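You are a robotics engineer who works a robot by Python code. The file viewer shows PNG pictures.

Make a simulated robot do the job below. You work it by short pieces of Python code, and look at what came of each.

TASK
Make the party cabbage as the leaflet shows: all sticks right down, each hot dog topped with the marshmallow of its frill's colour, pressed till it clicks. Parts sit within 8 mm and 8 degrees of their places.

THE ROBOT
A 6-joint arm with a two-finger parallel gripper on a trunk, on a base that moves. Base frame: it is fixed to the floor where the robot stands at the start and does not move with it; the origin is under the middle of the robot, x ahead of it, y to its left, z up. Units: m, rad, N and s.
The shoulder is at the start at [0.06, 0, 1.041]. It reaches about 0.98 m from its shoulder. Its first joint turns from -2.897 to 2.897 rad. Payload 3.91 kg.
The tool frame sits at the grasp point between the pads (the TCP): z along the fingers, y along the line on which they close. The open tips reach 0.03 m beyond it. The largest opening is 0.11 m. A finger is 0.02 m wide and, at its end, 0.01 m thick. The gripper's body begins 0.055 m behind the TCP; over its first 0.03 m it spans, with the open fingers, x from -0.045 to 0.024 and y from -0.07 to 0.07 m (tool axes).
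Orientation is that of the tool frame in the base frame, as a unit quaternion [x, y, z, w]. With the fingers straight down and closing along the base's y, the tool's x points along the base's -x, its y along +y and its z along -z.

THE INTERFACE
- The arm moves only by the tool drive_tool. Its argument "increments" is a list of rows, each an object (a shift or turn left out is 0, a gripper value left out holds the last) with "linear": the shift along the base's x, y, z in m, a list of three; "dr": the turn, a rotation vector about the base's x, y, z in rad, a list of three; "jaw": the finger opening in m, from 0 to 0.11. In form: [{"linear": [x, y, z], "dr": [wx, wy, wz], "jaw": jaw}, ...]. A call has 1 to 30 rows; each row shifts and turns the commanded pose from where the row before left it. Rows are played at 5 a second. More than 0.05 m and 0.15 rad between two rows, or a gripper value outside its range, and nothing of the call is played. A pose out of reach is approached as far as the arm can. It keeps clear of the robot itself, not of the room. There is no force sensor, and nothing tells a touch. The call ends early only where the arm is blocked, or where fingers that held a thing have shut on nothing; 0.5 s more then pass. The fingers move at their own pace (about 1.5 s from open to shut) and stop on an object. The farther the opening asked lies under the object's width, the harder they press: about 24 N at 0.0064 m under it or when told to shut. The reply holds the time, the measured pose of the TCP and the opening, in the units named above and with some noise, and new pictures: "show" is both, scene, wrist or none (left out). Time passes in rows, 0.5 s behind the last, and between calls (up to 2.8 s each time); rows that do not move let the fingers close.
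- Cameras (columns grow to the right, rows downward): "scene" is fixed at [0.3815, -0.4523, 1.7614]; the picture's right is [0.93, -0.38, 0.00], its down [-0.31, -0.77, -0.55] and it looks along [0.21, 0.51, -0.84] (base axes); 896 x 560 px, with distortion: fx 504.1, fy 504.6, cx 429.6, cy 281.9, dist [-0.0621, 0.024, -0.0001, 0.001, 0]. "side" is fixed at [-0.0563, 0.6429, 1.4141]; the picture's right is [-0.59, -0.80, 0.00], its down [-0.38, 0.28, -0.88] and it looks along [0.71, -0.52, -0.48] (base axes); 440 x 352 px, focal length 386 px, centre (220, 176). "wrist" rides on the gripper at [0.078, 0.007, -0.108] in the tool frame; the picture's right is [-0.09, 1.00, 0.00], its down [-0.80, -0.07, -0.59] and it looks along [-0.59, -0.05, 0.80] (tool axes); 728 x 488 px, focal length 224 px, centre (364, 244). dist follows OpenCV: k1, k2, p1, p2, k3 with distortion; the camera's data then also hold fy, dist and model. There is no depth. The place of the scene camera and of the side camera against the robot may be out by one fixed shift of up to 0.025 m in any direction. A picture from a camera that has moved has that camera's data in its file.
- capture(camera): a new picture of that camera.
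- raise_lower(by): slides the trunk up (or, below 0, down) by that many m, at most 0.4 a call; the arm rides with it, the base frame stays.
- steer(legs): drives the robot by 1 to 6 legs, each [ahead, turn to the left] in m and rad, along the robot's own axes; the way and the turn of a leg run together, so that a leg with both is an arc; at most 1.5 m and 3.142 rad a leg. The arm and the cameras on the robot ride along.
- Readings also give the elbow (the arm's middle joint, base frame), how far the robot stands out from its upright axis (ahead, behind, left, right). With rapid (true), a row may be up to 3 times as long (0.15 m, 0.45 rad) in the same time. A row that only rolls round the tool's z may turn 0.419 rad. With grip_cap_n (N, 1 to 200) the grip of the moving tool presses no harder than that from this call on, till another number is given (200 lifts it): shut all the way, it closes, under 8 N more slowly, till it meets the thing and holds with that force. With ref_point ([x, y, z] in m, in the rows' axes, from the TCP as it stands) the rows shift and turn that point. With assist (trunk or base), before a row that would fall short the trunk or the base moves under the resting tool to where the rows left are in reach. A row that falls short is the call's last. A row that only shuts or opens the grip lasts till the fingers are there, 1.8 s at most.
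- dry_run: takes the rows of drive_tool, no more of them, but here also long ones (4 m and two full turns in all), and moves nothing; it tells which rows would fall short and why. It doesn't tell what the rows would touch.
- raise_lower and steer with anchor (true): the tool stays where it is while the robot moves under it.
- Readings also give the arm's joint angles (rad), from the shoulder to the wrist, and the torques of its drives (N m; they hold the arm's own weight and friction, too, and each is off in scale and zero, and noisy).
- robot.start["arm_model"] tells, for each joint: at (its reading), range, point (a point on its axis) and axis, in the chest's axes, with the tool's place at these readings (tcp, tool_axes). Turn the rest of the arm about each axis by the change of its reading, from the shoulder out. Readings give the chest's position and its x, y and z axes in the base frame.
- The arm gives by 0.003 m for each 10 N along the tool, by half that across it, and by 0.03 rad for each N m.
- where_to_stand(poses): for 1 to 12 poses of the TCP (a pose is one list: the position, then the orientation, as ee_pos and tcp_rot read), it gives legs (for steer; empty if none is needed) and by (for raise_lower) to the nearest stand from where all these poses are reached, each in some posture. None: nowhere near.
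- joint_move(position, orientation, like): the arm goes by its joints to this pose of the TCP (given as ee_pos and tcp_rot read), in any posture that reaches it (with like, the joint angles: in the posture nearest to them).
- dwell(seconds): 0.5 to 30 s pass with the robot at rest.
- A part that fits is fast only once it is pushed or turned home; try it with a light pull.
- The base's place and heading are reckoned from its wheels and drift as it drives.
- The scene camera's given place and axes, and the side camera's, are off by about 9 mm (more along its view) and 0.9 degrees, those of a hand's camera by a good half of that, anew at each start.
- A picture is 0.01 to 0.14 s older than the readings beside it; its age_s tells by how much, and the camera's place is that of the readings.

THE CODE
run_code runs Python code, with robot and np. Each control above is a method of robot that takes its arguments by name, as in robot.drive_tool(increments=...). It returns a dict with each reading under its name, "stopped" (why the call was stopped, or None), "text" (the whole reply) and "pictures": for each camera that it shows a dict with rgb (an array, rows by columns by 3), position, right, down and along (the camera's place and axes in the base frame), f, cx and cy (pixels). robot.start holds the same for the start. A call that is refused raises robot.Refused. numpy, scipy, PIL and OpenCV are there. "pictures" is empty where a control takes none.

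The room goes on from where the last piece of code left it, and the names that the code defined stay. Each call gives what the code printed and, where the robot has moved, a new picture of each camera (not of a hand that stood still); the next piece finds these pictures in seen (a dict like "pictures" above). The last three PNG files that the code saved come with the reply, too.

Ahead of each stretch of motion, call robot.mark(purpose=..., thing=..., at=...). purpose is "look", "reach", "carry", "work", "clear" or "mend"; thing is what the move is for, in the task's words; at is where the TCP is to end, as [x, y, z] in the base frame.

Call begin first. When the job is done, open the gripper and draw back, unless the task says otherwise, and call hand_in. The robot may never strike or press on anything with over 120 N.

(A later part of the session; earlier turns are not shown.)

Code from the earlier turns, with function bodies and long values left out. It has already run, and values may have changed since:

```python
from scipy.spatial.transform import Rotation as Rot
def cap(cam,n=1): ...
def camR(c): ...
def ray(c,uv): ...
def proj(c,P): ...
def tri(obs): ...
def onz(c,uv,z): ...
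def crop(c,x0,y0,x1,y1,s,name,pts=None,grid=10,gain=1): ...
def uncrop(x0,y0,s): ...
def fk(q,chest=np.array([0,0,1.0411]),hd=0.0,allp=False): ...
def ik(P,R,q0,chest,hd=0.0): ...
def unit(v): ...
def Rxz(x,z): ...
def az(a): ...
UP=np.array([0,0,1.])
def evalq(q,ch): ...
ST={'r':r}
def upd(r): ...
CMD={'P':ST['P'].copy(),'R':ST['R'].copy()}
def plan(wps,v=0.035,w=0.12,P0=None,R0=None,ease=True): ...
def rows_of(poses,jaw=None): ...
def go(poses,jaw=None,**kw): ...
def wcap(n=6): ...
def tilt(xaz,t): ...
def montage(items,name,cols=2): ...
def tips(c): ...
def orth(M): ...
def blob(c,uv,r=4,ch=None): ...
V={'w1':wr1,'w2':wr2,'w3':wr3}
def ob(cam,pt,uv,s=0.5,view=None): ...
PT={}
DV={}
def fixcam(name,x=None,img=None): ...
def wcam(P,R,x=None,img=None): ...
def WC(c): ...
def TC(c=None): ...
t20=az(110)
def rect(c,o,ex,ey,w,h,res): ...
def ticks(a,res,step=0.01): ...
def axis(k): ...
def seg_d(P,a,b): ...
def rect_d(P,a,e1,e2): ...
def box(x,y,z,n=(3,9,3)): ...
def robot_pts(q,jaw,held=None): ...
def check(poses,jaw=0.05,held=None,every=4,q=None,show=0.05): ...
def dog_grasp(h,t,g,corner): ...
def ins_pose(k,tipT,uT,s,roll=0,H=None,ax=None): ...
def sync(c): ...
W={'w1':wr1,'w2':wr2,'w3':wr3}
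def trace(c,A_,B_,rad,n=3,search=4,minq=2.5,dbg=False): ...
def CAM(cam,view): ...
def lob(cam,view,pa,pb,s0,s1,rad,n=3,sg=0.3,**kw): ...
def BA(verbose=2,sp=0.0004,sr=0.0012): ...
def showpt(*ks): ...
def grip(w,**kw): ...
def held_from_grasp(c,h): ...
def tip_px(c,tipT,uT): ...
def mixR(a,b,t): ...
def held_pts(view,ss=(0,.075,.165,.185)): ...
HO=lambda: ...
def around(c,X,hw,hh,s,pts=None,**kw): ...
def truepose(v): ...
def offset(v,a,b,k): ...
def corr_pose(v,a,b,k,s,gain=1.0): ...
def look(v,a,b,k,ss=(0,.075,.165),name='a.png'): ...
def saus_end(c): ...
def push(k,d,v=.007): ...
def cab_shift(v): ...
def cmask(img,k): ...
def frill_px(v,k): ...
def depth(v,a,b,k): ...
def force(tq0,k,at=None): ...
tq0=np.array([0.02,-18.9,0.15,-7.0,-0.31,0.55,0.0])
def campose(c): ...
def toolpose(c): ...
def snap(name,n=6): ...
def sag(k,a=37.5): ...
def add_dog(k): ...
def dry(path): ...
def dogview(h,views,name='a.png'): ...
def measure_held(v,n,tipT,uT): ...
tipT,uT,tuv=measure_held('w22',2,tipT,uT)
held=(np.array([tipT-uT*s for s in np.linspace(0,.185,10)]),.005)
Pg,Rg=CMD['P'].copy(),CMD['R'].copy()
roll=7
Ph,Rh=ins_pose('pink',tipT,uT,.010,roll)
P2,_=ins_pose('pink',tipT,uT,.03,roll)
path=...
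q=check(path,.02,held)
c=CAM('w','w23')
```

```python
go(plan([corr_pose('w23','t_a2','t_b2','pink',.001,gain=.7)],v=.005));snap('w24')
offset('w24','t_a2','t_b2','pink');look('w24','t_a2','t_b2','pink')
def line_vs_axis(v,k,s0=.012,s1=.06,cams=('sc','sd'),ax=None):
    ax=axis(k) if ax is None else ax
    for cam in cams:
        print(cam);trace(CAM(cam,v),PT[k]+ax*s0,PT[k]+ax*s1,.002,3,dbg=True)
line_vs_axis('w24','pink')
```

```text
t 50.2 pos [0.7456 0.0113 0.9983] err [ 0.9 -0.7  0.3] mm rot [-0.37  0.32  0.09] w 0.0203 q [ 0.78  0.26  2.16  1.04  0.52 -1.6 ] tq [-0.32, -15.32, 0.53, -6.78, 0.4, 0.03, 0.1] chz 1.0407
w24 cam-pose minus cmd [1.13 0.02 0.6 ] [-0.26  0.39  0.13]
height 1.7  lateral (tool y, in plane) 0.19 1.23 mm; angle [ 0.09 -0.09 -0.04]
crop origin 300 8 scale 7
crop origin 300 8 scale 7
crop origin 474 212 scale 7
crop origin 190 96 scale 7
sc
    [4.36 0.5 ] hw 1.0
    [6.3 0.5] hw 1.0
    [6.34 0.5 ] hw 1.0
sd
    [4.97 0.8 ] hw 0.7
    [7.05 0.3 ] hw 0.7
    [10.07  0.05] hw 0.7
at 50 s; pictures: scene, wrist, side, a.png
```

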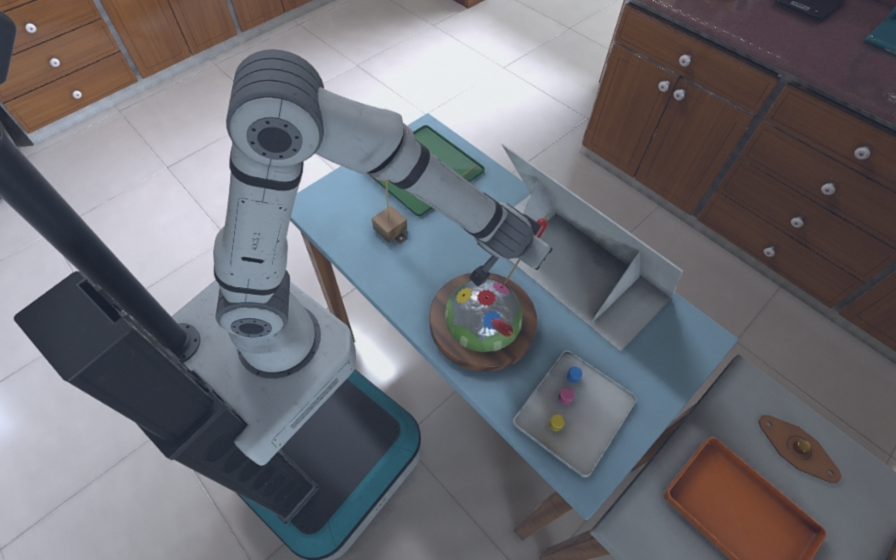

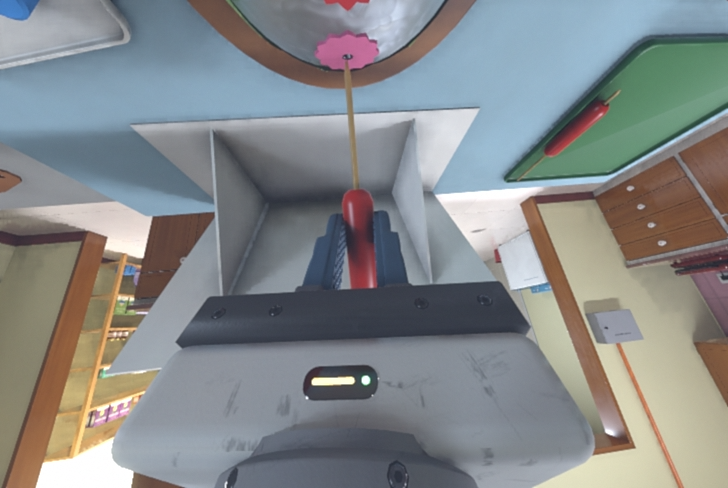

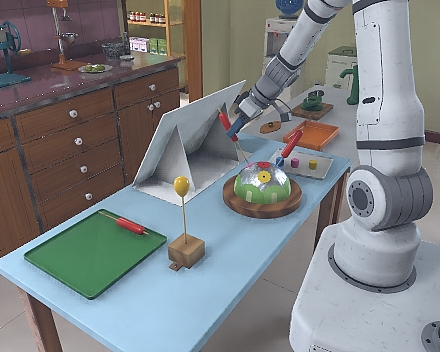

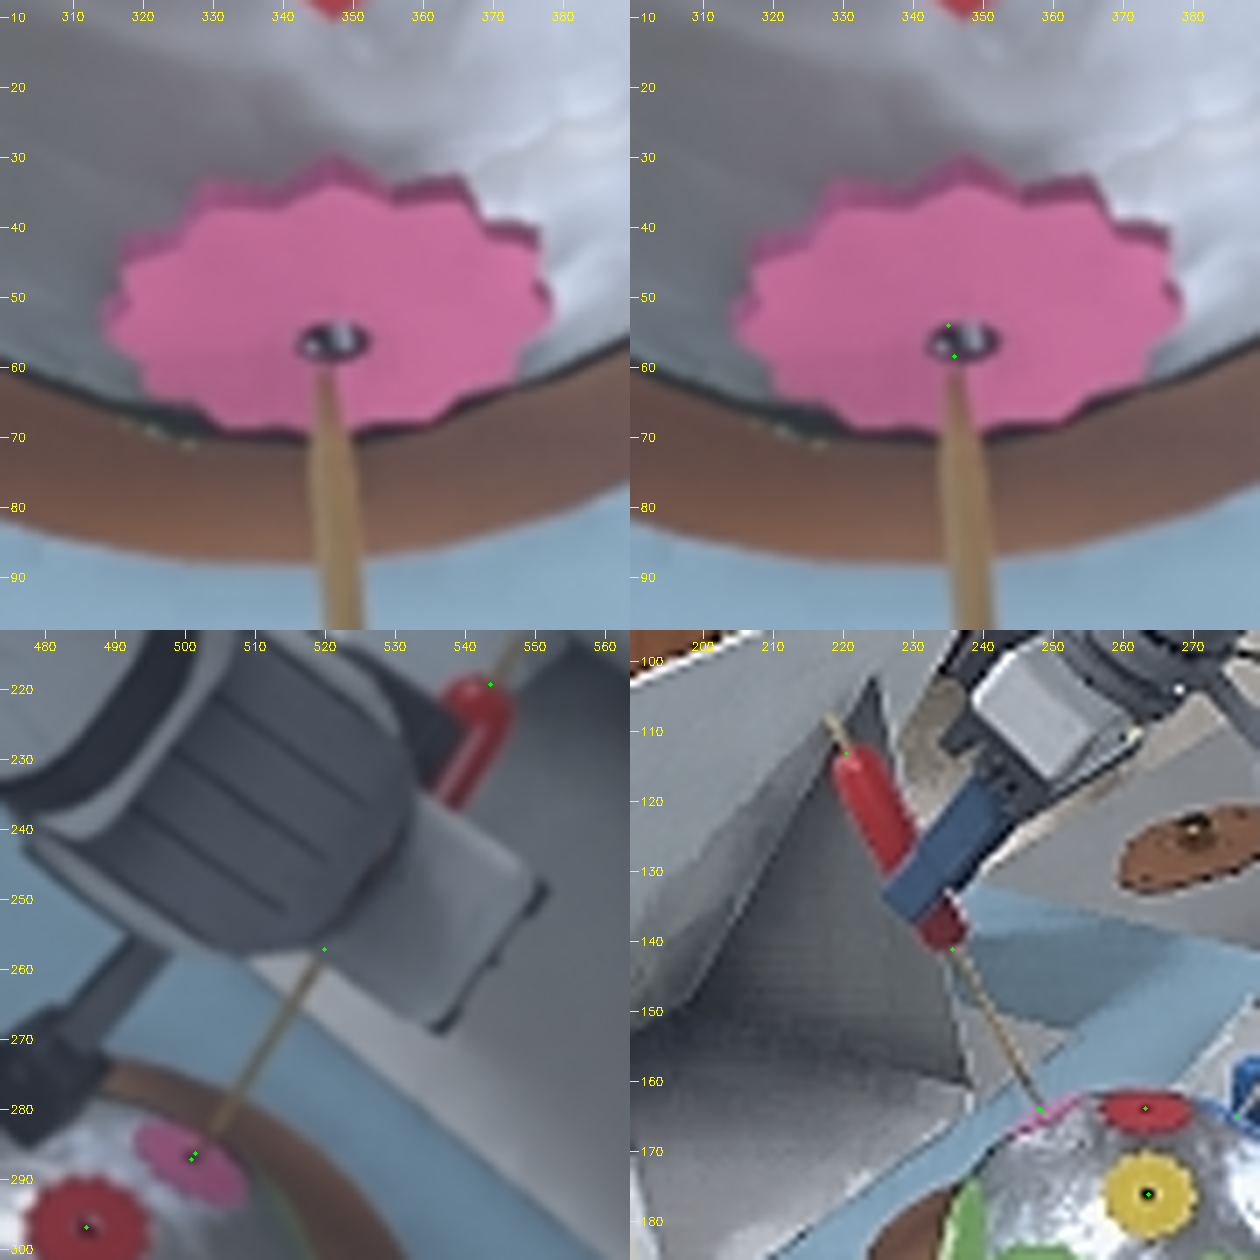

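```python
def insert(k,a,b,dlat,first,rest,va,vb):
    global tq0
    tq0=np.array(ST['r']['joint torques']);ax=axis(k);Pc,Rc=CMD['P']+dlat,CMD['R']
    robot.mark(purpose="work",thing="hot dog",at=(Pc-ax*(first+rest)).tolist())
    go([(Pc-ax*s,Rc) for s in(.002,.007,first)]);snap(va,2);F=force(tq0,k);print('F',F);d=depth(va,a,b,k)
    if F<5 and d>first-.007:
        push(k,rest,v=.008);snap(vb,3);print('F',force(tq0,k));depth(vb,a,b,k)
depth('w24','t_a2','t_b2','pink')
insert('pink','t_a2','t_b2',CMD['R'][:,1]*.0007,.013,.037,'w25','w26')
```

```text
w24 frill px [346.3  50.8] depth by picture -3.7 mm, sideways 1.0 px, sausage end row 189.22 [(1.0, array([ 0.01, -0.02], dtype=float32)), (1.0, array([ 0.01, -0.01], dtype=float32))]
t 51.2 pos [0.7372 0.0081 0.9876] err [-0.2 -2.   0.2] mm rot [-0.37  0.32  0.09] w 0.0203 q [ 0.8   0.26  2.19  1.09  0.51 -1.68] tq [0.04, -14.62, 0.34, -7.42, 0.28, 0.17, 0.02] chz 1.0407
w25 cam-pose minus cmd [ 0.92 -0.93 -0.82] [-0.33  0.31  0.1 ]
F 0.1
w25 frill px [346.9  77.4] depth by picture 9.7 mm, sideways -0.5 px, sausage end row 189.82 [(1.0, array([-0.  , -0.01], dtype=float32)), (1.0, array([ 0.01, -0.01], dtype=float32))]
t 52.6 pos [0.7185 0.0022 0.9602] err [ 1.  -0.5  3.1] mm rot [-0.28 -0.03  0.08] w 0.0203 q [ 0.83  0.29  2.26  1.26  0.49 -1.89] tq [1.47, -10.72, 0.37, -2.24, -0.48, -0.28, 0.01] chz 1.0412
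w26 cam-pose minus cmd [ 0.39 -0.4   3.13] [-0.25  0.02  0.14]
F 10.1
w26 frill px [351.2 138.6] depth by picture 43.6 mm, sideways -1.1 px, sausage end row 189.86 [(1.0, array([-0.01, -0.01], dtype=float32)), (1.0, array([ 0.02, -0.01], dtype=float32))]
at 53 s; pictures: scene, wrist, side
```

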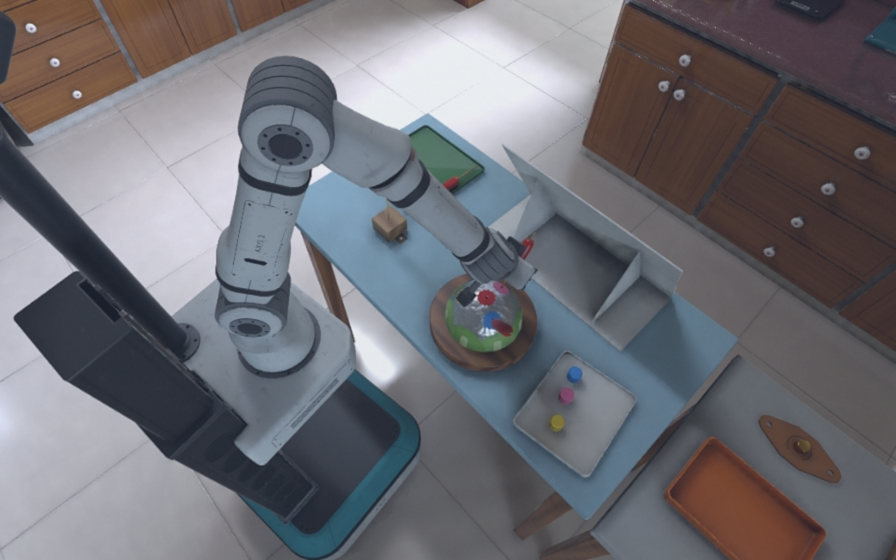

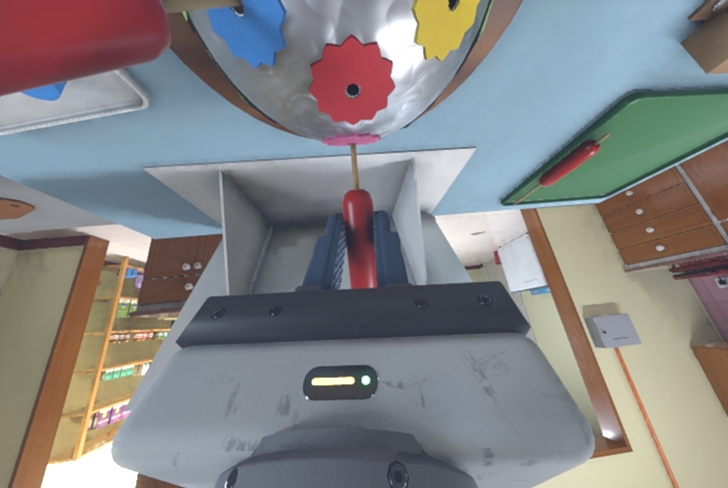

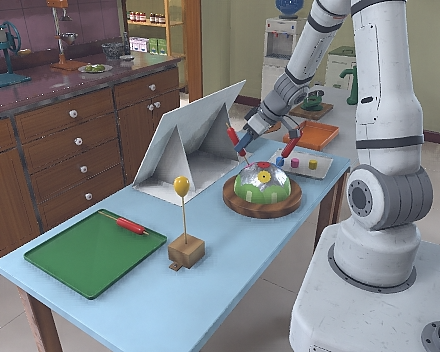

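```python
add_dog('pink')
dogview('h3',[('w','w2'),('w','w21'),('w','w4')])
for v in('w2','w21','w4'):
    d=CAM('w',v)['position']-PT['h3L'];print(v,d@t20,d[2])
P,R,tipT,uT=dog_grasp('h3',15,.097,.0048);pre=P+UP*.05
Pc,Rc=CMD['P']+axis('pink')*.003,CMD['R'].copy()
wps=[(Pc-Rc[:,2]*.04+UP*.02,Rc),((.675,.06,1.07),tilt(240,15)),((.675,.2,1.11),tilt(290,3)),((.715,.345,1.09),tilt(350,5)),(pre+UP*.07,R),(pre,R)]
path=plan(wps,v=.04,w=.135,P0=Pc,R0=Rc)
check(path+[(P,R)],.05);print(len(path));dry(path)
```

```text
w2 -0.05916964922897596 0.48879165854030937
w21 0.16086694190210077 0.21641051103683773
w4 0.11582332366433017 0.226361636737755
0 [ 0.7122 -0.0009  0.9776] [ 0.84  0.25  2.26  1.18  0.52 -1.81]  
4 [0.69   0.0172 1.034 ] [ 0.71  0.13  2.12  0.33  0.71 -1.11]  
8 [0.6779 0.0516 1.0629] [ 0.47  0.18  1.94 -0.15  1.1  -0.87]  
12 [0.675  0.1229 1.088 ] [ 0.29  0.16  1.9  -0.16  1.16 -1.17]  
16 [0.677  0.2053 1.1085] [ 0.16  0.15  1.85 -0.06  1.14 -1.6 ]  
20 [0.6969 0.2792 1.0991] [ 0.03  0.25  1.74 -0.07  1.12 -1.99]  
24 [0.7183 0.3464 1.0751] [-0.06  0.36  1.64 -0.07  1.05 -2.43]  
28 [0.7447 0.3655 0.9499] [-0.06  0.52  1.8  -0.1   0.58 -2.84]  
31 [0.7454 0.366  0.8415] [-0.06  0.7   1.84 -0.16  0.35 -2.79]  
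  near: fing-table 8@31, fing-dog_pink 13@0
31
every row is in reach
at 53 s; pictures: scene, wrist, side, a.png
```

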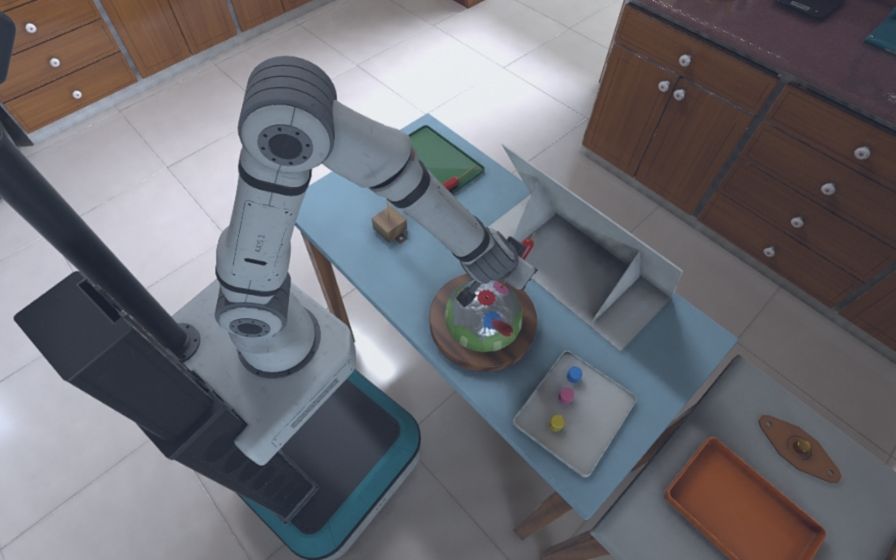

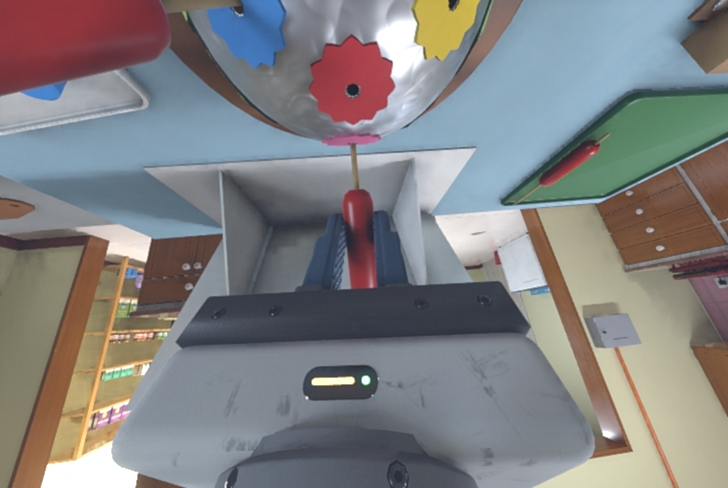

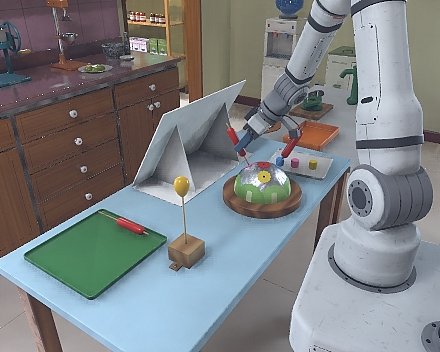

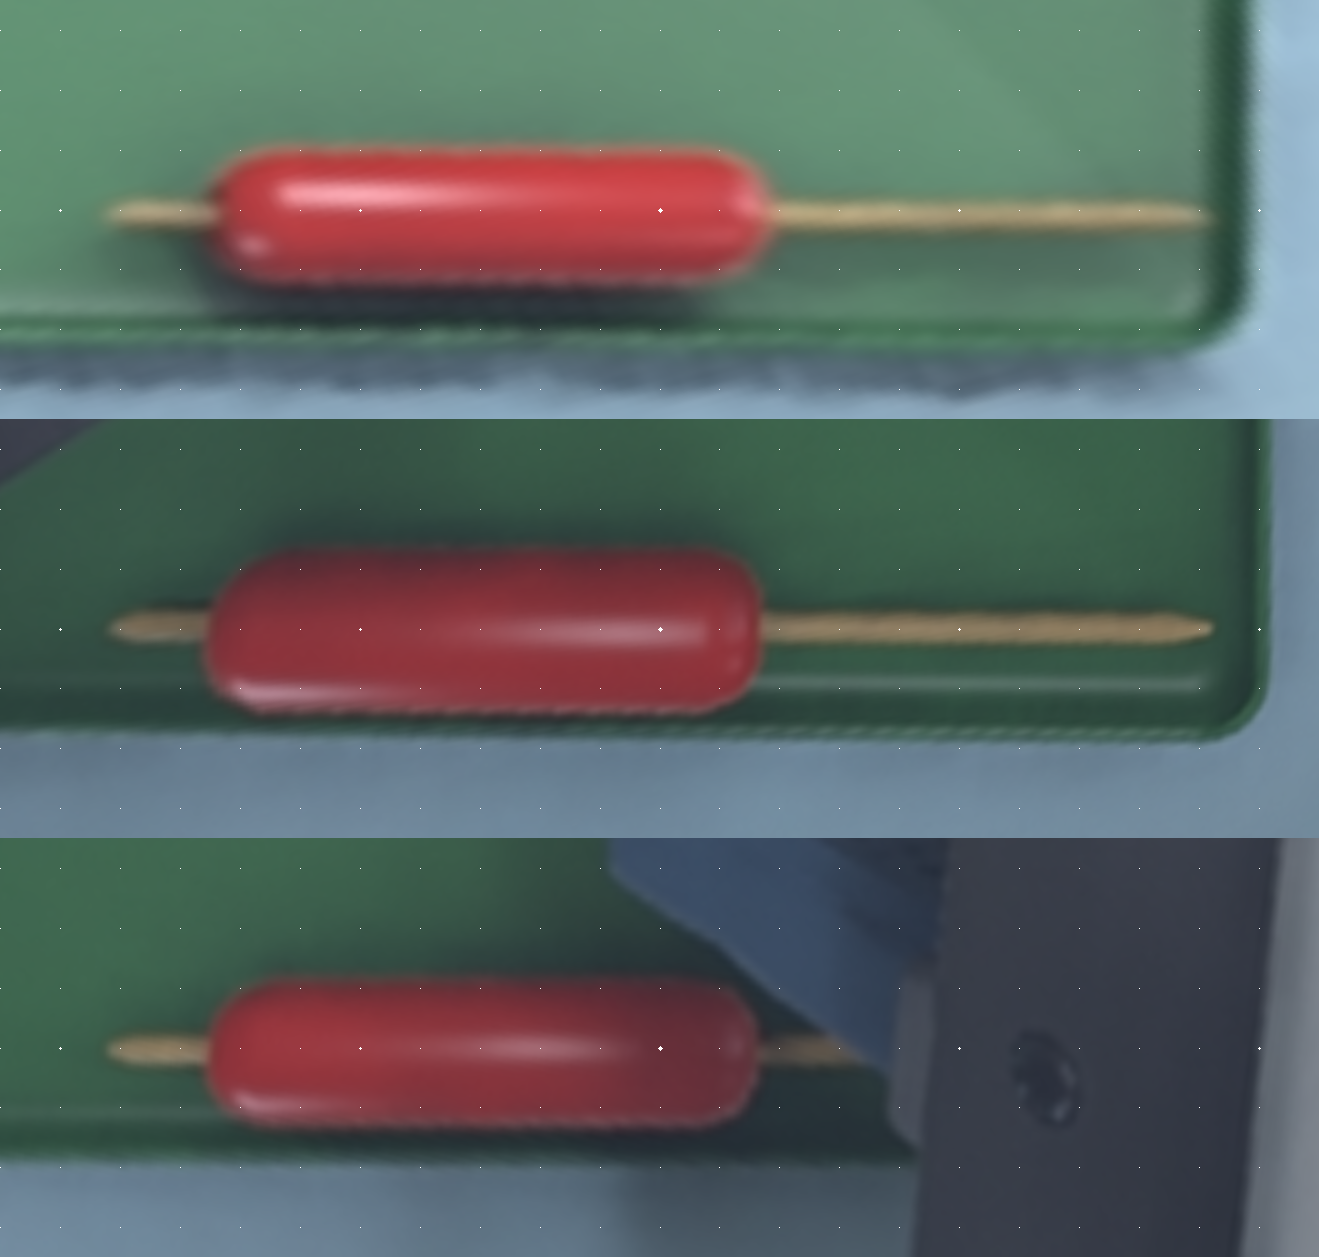

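```python
def dog_grasp_roll(h,t,g,corner,roll):
    P,R,tipT,uT=dog_grasp(h,t,g,corner);tip=P+R@tipT;Q=Rot.from_rotvec(R@uT*np.radians(roll)).as_matrix()
    return tip+Q@(P-tip),Q@R,tipT,uT
P,R,tipT,uT=dog_grasp_roll('h3',15,.097,.0056,-8);print(R[:,2]@t20);assert R[:,2]@t20<0
pre=P+UP*.04+t20*.005
wps[-2:]=[(pre+UP*.07,R),(pre,R)]
path=plan(wps,v=.04,w=.135,P0=Pc,R0=Rc)
q=check(path+[(P,R)],.05);print(len(path))
assert abs(q[6])<2.9
robot.mark(purpose="clear",thing="hot dog",at=path[7][0].tolist())
r=robot.drive_tool(increments=rows_of([(Pc,Rc)])+[{'jaw':.05}]);upd(r);CMD['P']=Pc.copy();print(r['gripper_width'],r['stopped'])
go(path[:8]);snap('w27')
robot.mark(purpose="reach",thing="hot dog",at=P.tolist())
go(path[8:],jaw=.034);snap('w28')
dogview('h3',[('w','w28'),('sd','w28')])
```

```text
-0.1337601289449135
0 [ 0.7122 -0.001   0.9777] [ 0.84  0.25  2.26  1.18  0.52 -1.81]  
4 [0.6899 0.0175 1.0343] [ 0.7   0.13  2.12  0.32  0.72 -1.11]  
8 [0.6778 0.0521 1.0634] [ 0.46  0.18  1.94 -0.16  1.1  -0.87]  
12 [0.675  0.1248 1.0885] [ 0.29  0.16  1.9  -0.16  1.16 -1.18]  
16 [0.6774 0.2075 1.1084] [ 0.15  0.15  1.84 -0.06  1.14 -1.61]  
20 [0.6976 0.2819 1.0987] [ 0.02  0.25  1.74 -0.07  1.12 -2.01]  
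24 [0.7188 0.3488 1.0701] [-0.07  0.37  1.64 -0.1   1.04 -2.43]  
28 [0.742  0.3734 0.9393] [-0.13  0.55  1.78 -0.34  0.63 -2.61]  
31 [0.7444 0.3694 0.8405] [-0.12  0.72  1.81 -0.49  0.44 -2.47]  
  near: fing-table 2@31, fing-dog_pink 13@0
31
0.0502 None
t 55.4 pos [0.6814 0.0428 1.0562] err [ 0.6 -0.7  0.1] mm rot [-0.21 -0.2   0.33] w 0.0502 q [ 0.52  0.16  1.98 -0.08  1.   -0.89] tq [-0.41, -12.99, 0.36, -8.14, 0.0, 0.06, 0.05] chz 1.041
w27 cam-pose minus cmd [-1.28  0.05  1.17] [-0.25 -0.21  0.16]
t 60.5 pos [0.7423 0.3743 0.8819] err [-0.3  0.2  1.4] mm rot [ 0.03 -0.07  0.13] w 0.0348 q [-0.13  0.65  1.8  -0.42  0.51 -2.53] tq [0.66, -20.93, 0.34, -6.69, -0.08, -0.17, -0.03] chz 1.041
w28 cam-pose minus cmd [-0.7   0.08 -0.46] [ 0.11 -0.17 -0.02]
at 60 s; pictures: scene, wrist, side, a.png
```

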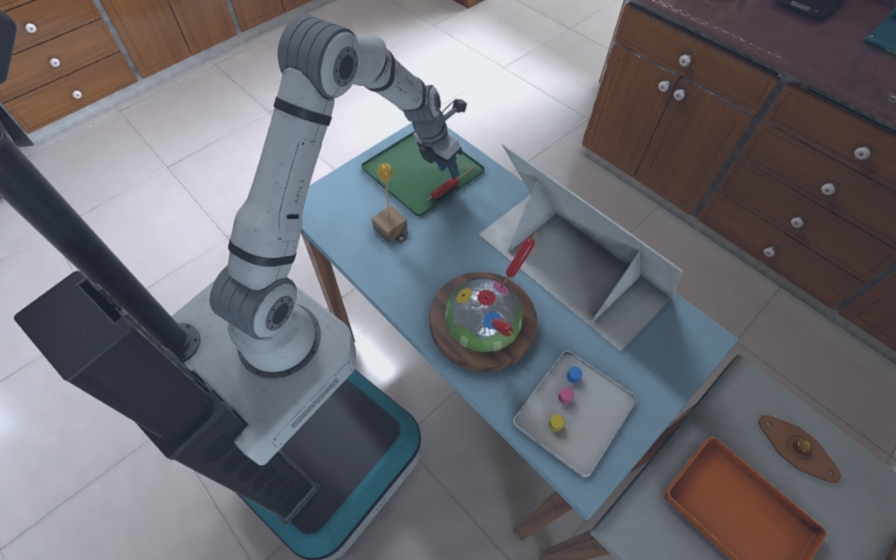

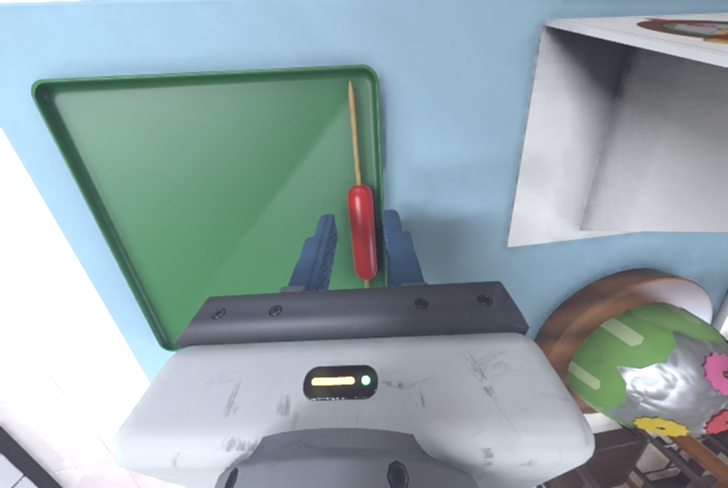

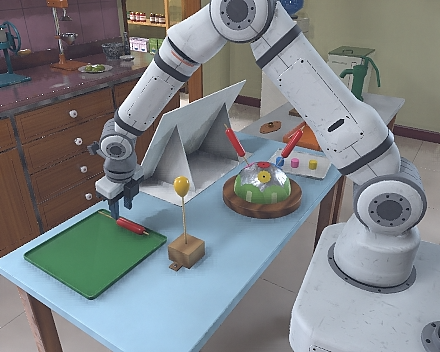

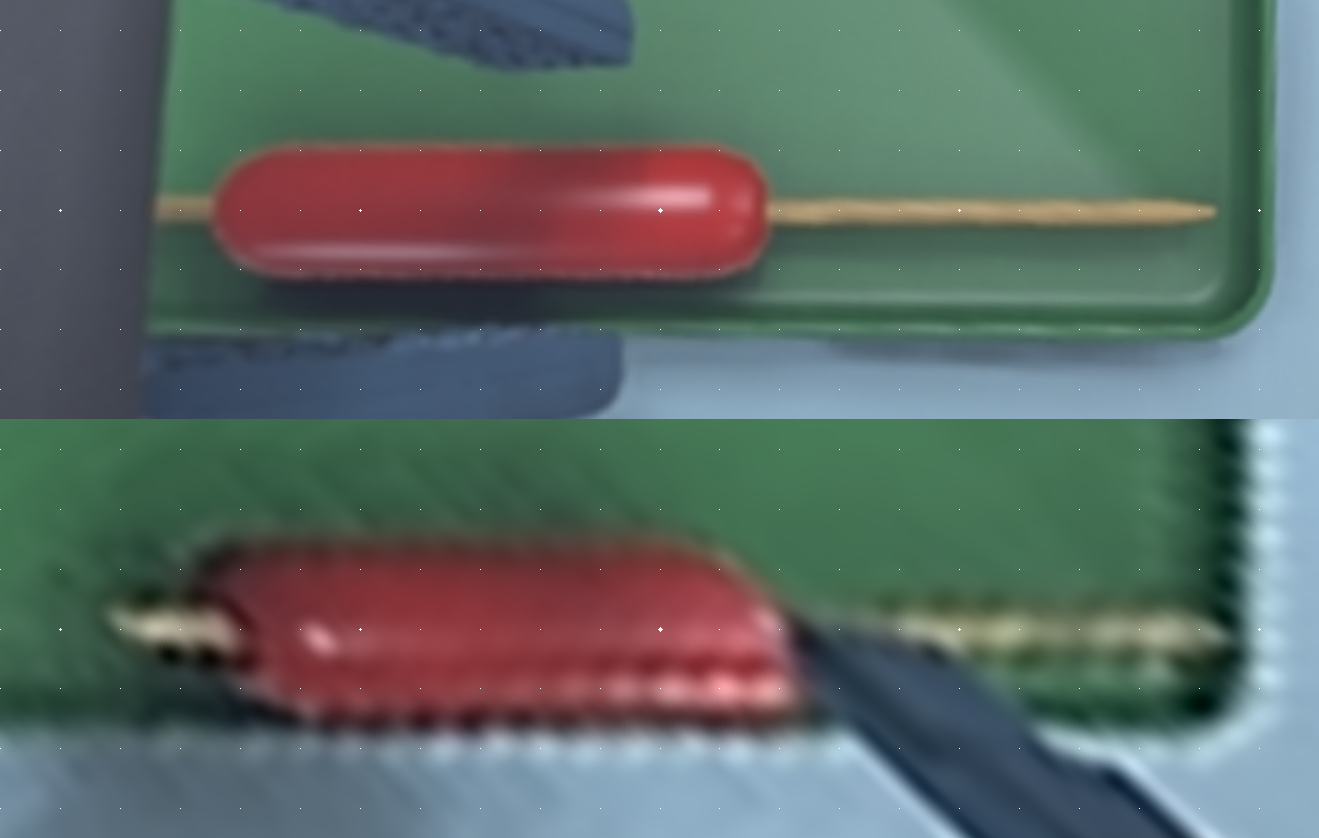

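```python
go(plan([(P,R)],v=0.016));grip(0.0);snap('w29',4)
dogview('h3',[('w','w29')])
tipT,uT,tuv=measure_held('w29',3,tipT,uT)
held=(np.array([tipT-uT*s for s in np.linspace(0,.185,10)]),.005)
Pg,Rg=CMD['P'].copy(),CMD['R'].copy();roll=3
Ph,Rh=ins_pose('yellow',tipT,uT,.006,roll);P2,_=ins_pose('yellow',tipT,uT,.03,roll)
path=plan([(Pg+UP*.06,Rg),((.70,.345,1.07),mixR(Rg,Rh,.35)),((.645,.22,1.11),mixR(Rg,Rh,.7)),(P2+UP*.005,Rh),(Ph,Rh)],v=.04,w=.13)
q=check(path,.02,held);print(len(path));dry(path)
check([ins_pose('yellow',tipT,uT,s,roll) for s in(-.01,-.03,-.047)],.05,q=q)
```

```text
t 61.6 pos [0.7435 0.3688 0.8413] err [-0.9 -0.6  0.8] mm rot [ 0.03 -0.07  0.13] w 0.0348 q [-0.12  0.72  1.81 -0.49  0.44 -2.47] tq [0.23, -22.32, 0.17, -5.63, -0.17, 0.03, 0.07] chz 1.041
t 62.1 w 0.021 None [0.21, -22.31, 0.28, -5.89, -0.12, -0.18, 0.07]
w29 cam-pose minus cmd [-1.38 -0.91  0.53] [ 0.14 -0.16  0.06]
[346.0619  58.6905] [0.0958 0.0013 0.0533] [0.9649 0.012  0.2624] [-0.0007  0.0001  0.0271]
0 [0.7444 0.3694 0.8598] [-0.12  0.68  1.81 -0.45  0.47 -2.51]  
4 [0.7157 0.3537 1.0098] [-0.07  0.45  1.7  -0.06  0.95 -2.68]  
8 [0.6667 0.2693 1.0942] [ 0.13  0.29  1.71  0.19  1.34 -2.64]  
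12 [0.6141 0.1395 1.0704] [ 0.45  0.23  1.93  0.29  1.45 -2.73]  
16 [0.5898 0.0398 1.0009] [ 0.72  0.37  2.02  0.25  1.42 -2.84]  
  near: held-cabbage 1@16, fing-table 24@0, held-table 27@0
17
every row is in reach
0 [0.5968 0.034  0.9878] [ 0.73  0.4   2.    0.25  1.4  -2.85]  
2 [0.6132 0.0205 0.9575] [ 0.75  0.49  1.96  0.23  1.36 -2.88]  
  near: fing-cabbage 44@2, body-dog_pink 45@2, body-dog_blue 48@2
at 62 s; pictures: scene, wrist, side, a.png
```

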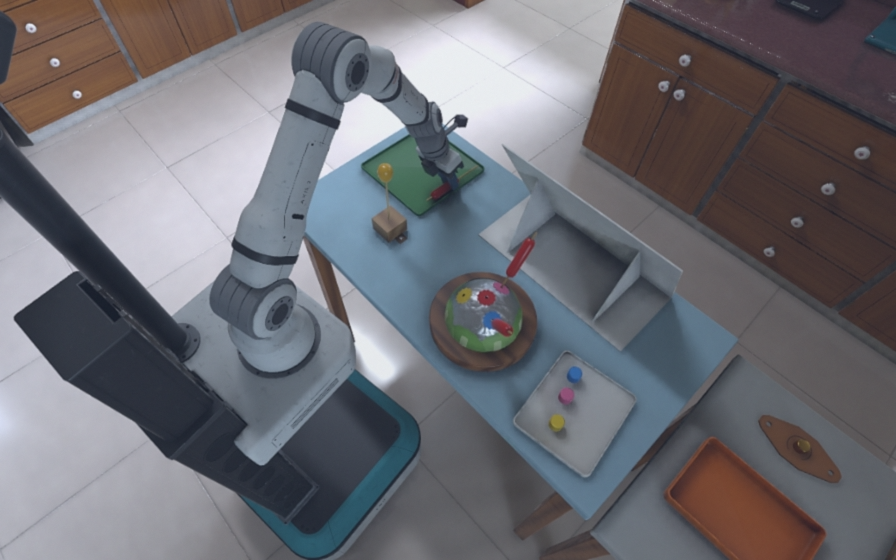

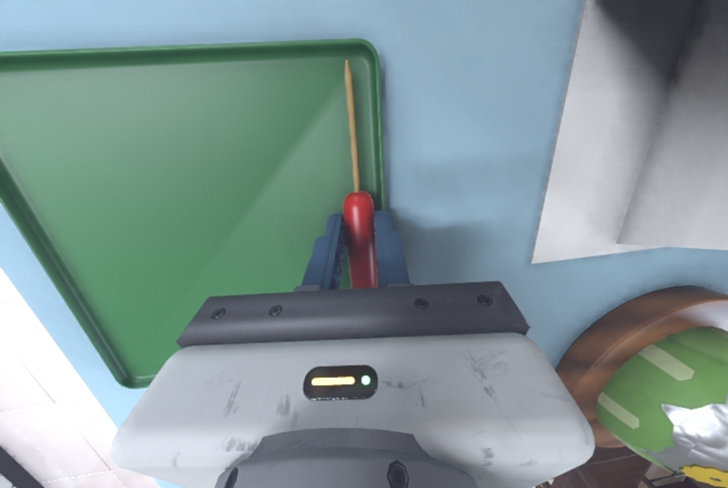

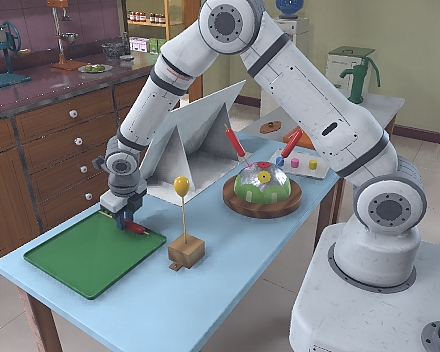

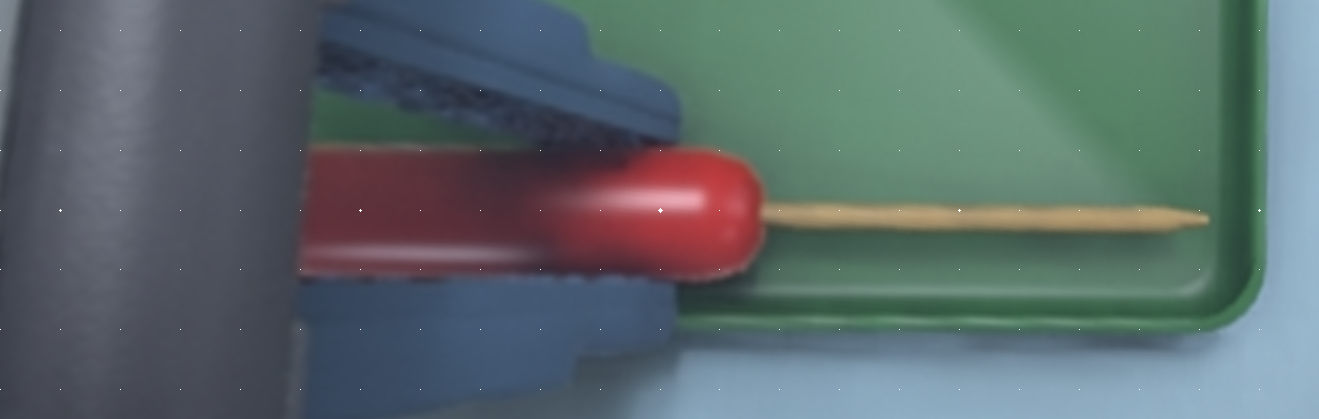

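```python
Ph,Rh=ins_pose('yellow',tipT,uT,.010,roll)
path=plan([(Pg+UP*.06,Rg),((.70,.345,1.07),mixR(Rg,Rh,.35)),((.645,.22,1.11),mixR(Rg,Rh,.7)),(P2+UP*.005,Rh),(Ph,Rh)],v=.035,w=.13)
robot.mark(purpose="carry",thing="hot dog",at=Ph.tolist())
go(path);snap('w30')
offset('w30','t_a3','t_b3','yellow');look('w30','t_a3','t_b3','yellow');print(saus_end(W['w29']),saus_end(W['w30']))
```

```text
t 66.4 pos [0.5899 0.0418 1.0043] err [1.9 0.5 0.1] mm rot [ 0.32 -0.24 -0.19] w 0.021 q [ 0.72  0.35  2.02  0.26  1.42 -2.84] tq [-0.07, -15.52, 0.46, -6.07, 0.12, 0.67, 0.03] chz 1.041
w30 cam-pose minus cmd [-0.24 -1.2  -0.41] [ 0.21 -0.22 -0.09]
height 9.7  lateral (tool y, in plane) -0.29 -0.30 mm; angle [-0.07  0.07 -0.07]
crop origin 299 0 scale 7
crop origin 299 0 scale 7
crop origin 395 224 scale 7
crop origin 220 116 scale 7
191.96509757965512 192.23497201344043
at 66 s; pictures: scene, wrist, side, a.png
```

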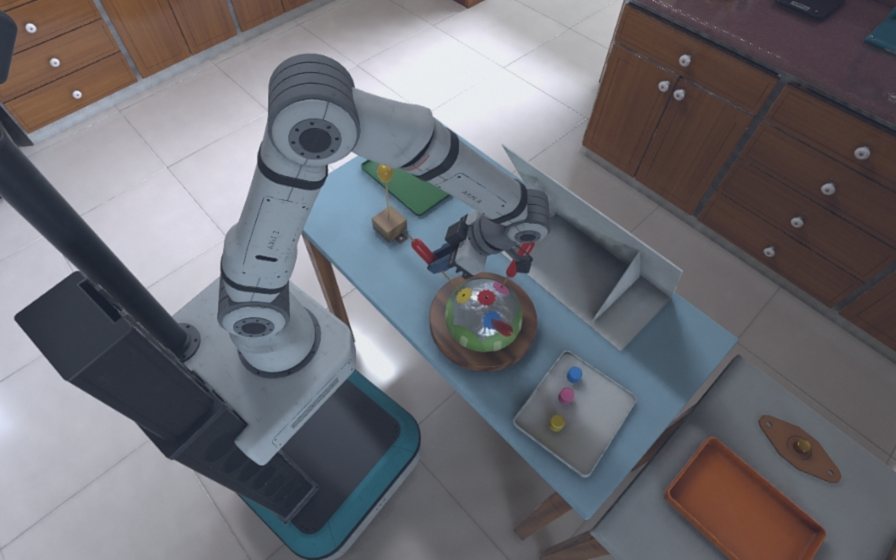

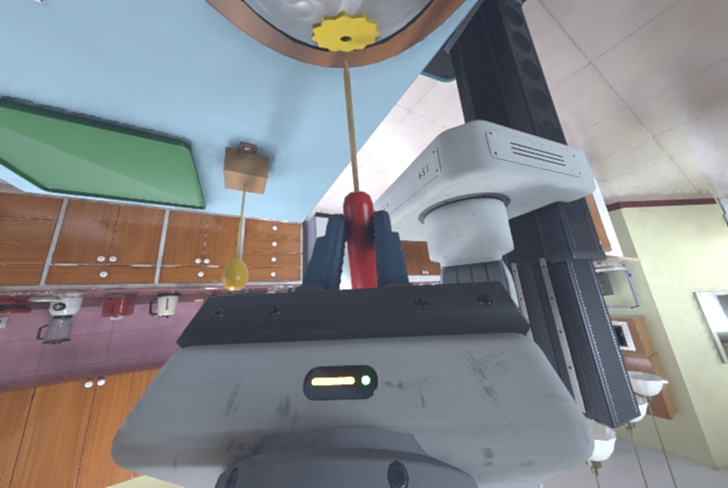

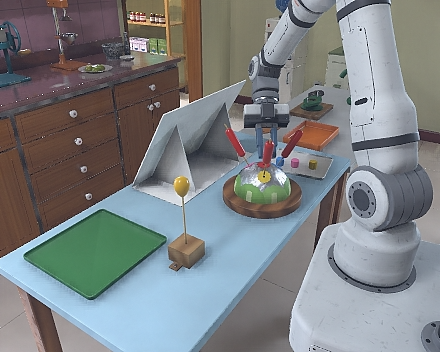

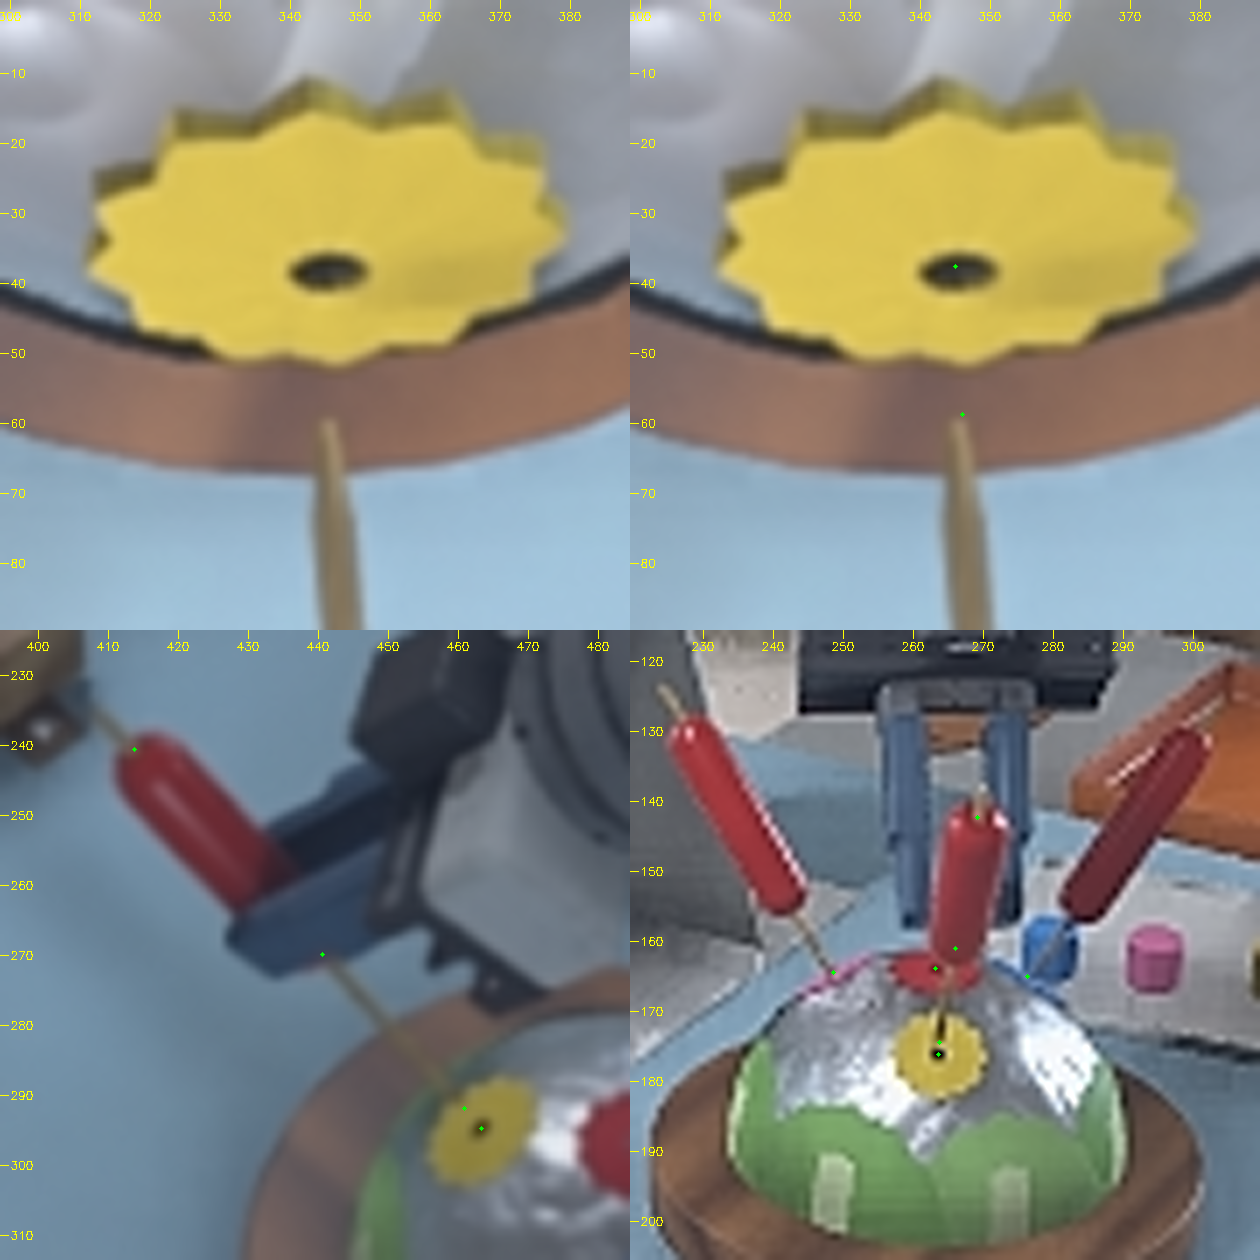

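```python
V['w30']=W['w30']
ob('w30','yellow',uncrop(299,0,7)(329,272),.5);ob('w30','t_a3',tuv,.5)
lob('w','w30','t_a3','t_b3',.02,.065,.002,2)
lob('sc','w30','t_a3','t_b3',.04,.066,.002,2,dbg=True)
lob('sc','w30','t_a3','t_b3',.13,.15,.011,1,sg=.5,dbg=True);lob('sd','w30','t_a3','t_b3',.13,.15,.011,1,sg=.5,dbg=True)
BA(sp=.0007,sr=.003);print(DV['w30']*1000);showpt('t_a3','t_b3','yellow')
offset('w30','t_a3','t_b3','yellow');line_vs_axis('w30','yellow',.02,.075,('sc',))
```

```text
[5.63 0.25] hw 1.0
    [6.14 0.2 ] hw 1.0
    [71.49 -0.2 ] hw 6.0
    [79.39  0.2 ] hw 4.7
rms 0.40 0.29 w [ 6.7  4.7 -4.3  6.   9.5 -1.8] +- [0.5 0.4 0.5 1.7 2.  1.7]
  res ('sc', None, 'blkA') [-1.4  0.8]
[ 0.1218 -0.0382 -0.1184  0.3967 -1.0558  0.6538]
t_a3 [0.0958 0.0011 0.0531] [0.3 0.4 0.9]
t_b3 [-0.078  -0.0015  0.0065] [1.5 0.8 1.3]
yellow [0.6219 0.0113 0.8939] [0.4 0.4 0.6]
height 9.4  lateral (tool y, in plane) -0.78 -0.56 mm; angle [ 0.11  0.24 -0.05]
sc
    [3.46 0.25] hw 1.0
    [3.91 0.5 ] hw 1.0
    [6.08 0.45] hw 1.0
at 66 s; pictures: none, as the robot has not moved
```

```python
tip,u,s,lat=offset('w30','t_a3','t_b3','yellow')
tq0=np.array(ST['r']['joint torques']);ax=axis('yellow');Pc,Rc=CMD['P']-lat,CMD['R']
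robot.mark(purpose="work",thing="hot dog",at=(Pc-ax*.0585).tolist())
go([(Pc-ax*x,Rc) for x in(.005,.01,.015,.0215)]);snap('w31',2);F=force(tq0,'yellow');print('F',F);d=depth('w31','t_a3','t_b3','yellow')
if F<5 and d>.005 and abs(saus_end(W['w31'])-192.2)<1.5:
    push('yellow',.037,v=.008);snap('w32',3);print('F',force(tq0,'yellow'));depth('w32','t_a3','t_b3','yellow')
    look('w32','t_a3','t_b3','yellow')
```

```text
height 9.4  lateral (tool y, in plane) -0.78 -0.56 mm; angle [ 0.11  0.24 -0.05]
t 67.7 pos [0.5977 0.0343 0.9868] err [1.  1.2 0.5] mm rot [ 0.32 -0.24 -0.19] w 0.021 q [ 0.74  0.4   2.    0.25  1.4  -2.86] tq [0.39, -17.28, 0.39, -5.87, 0.14, 0.68, -0.01] chz 1.041
w31 cam-pose minus cmd [-0.14 -0.5   0.05] [ 0.17 -0.16 -0.16]
F -3.0
w31 frill px [347.4  78.7] depth by picture 9.6 mm, sideways 0.3 px, sausage end row 192.25 [(0.96, array([0.15, 0.15], dtype=float32)), (0.98, array([ 0.11, -0.02], dtype=float32))]
t 69.4 pos [0.6123 0.0189 0.958 ] err [-0.7 -0.7  2. ] mm rot [ 0.43  0.1  -0.19] w 0.0206 q [ 0.75  0.49  1.96  0.24  1.36 -2.88] tq [1.11, -15.19, 0.36, -7.39, -0.26, -1.17, -0.06] chz 1.0405
w32 cam-pose minus cmd [-0.8   0.21  1.78] [ 0.33  0.12 -0.27]
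F 6.0
w32 frill px [349.3 142.6] depth by picture 43.9 mm, sideways -2.8 px, sausage end row 192.25 [(0.98, array([0.12, 0.05], dtype=float32)), (0.99, array([ 0.07, -0.02], dtype=float32))]
crop origin 306 104 scale 7
crop origin 306 104 scale 7
crop origin 410 242 scale 7
crop origin 219 126 scale 7
at 69 s; pictures: scene, wrist, side, a.png
```

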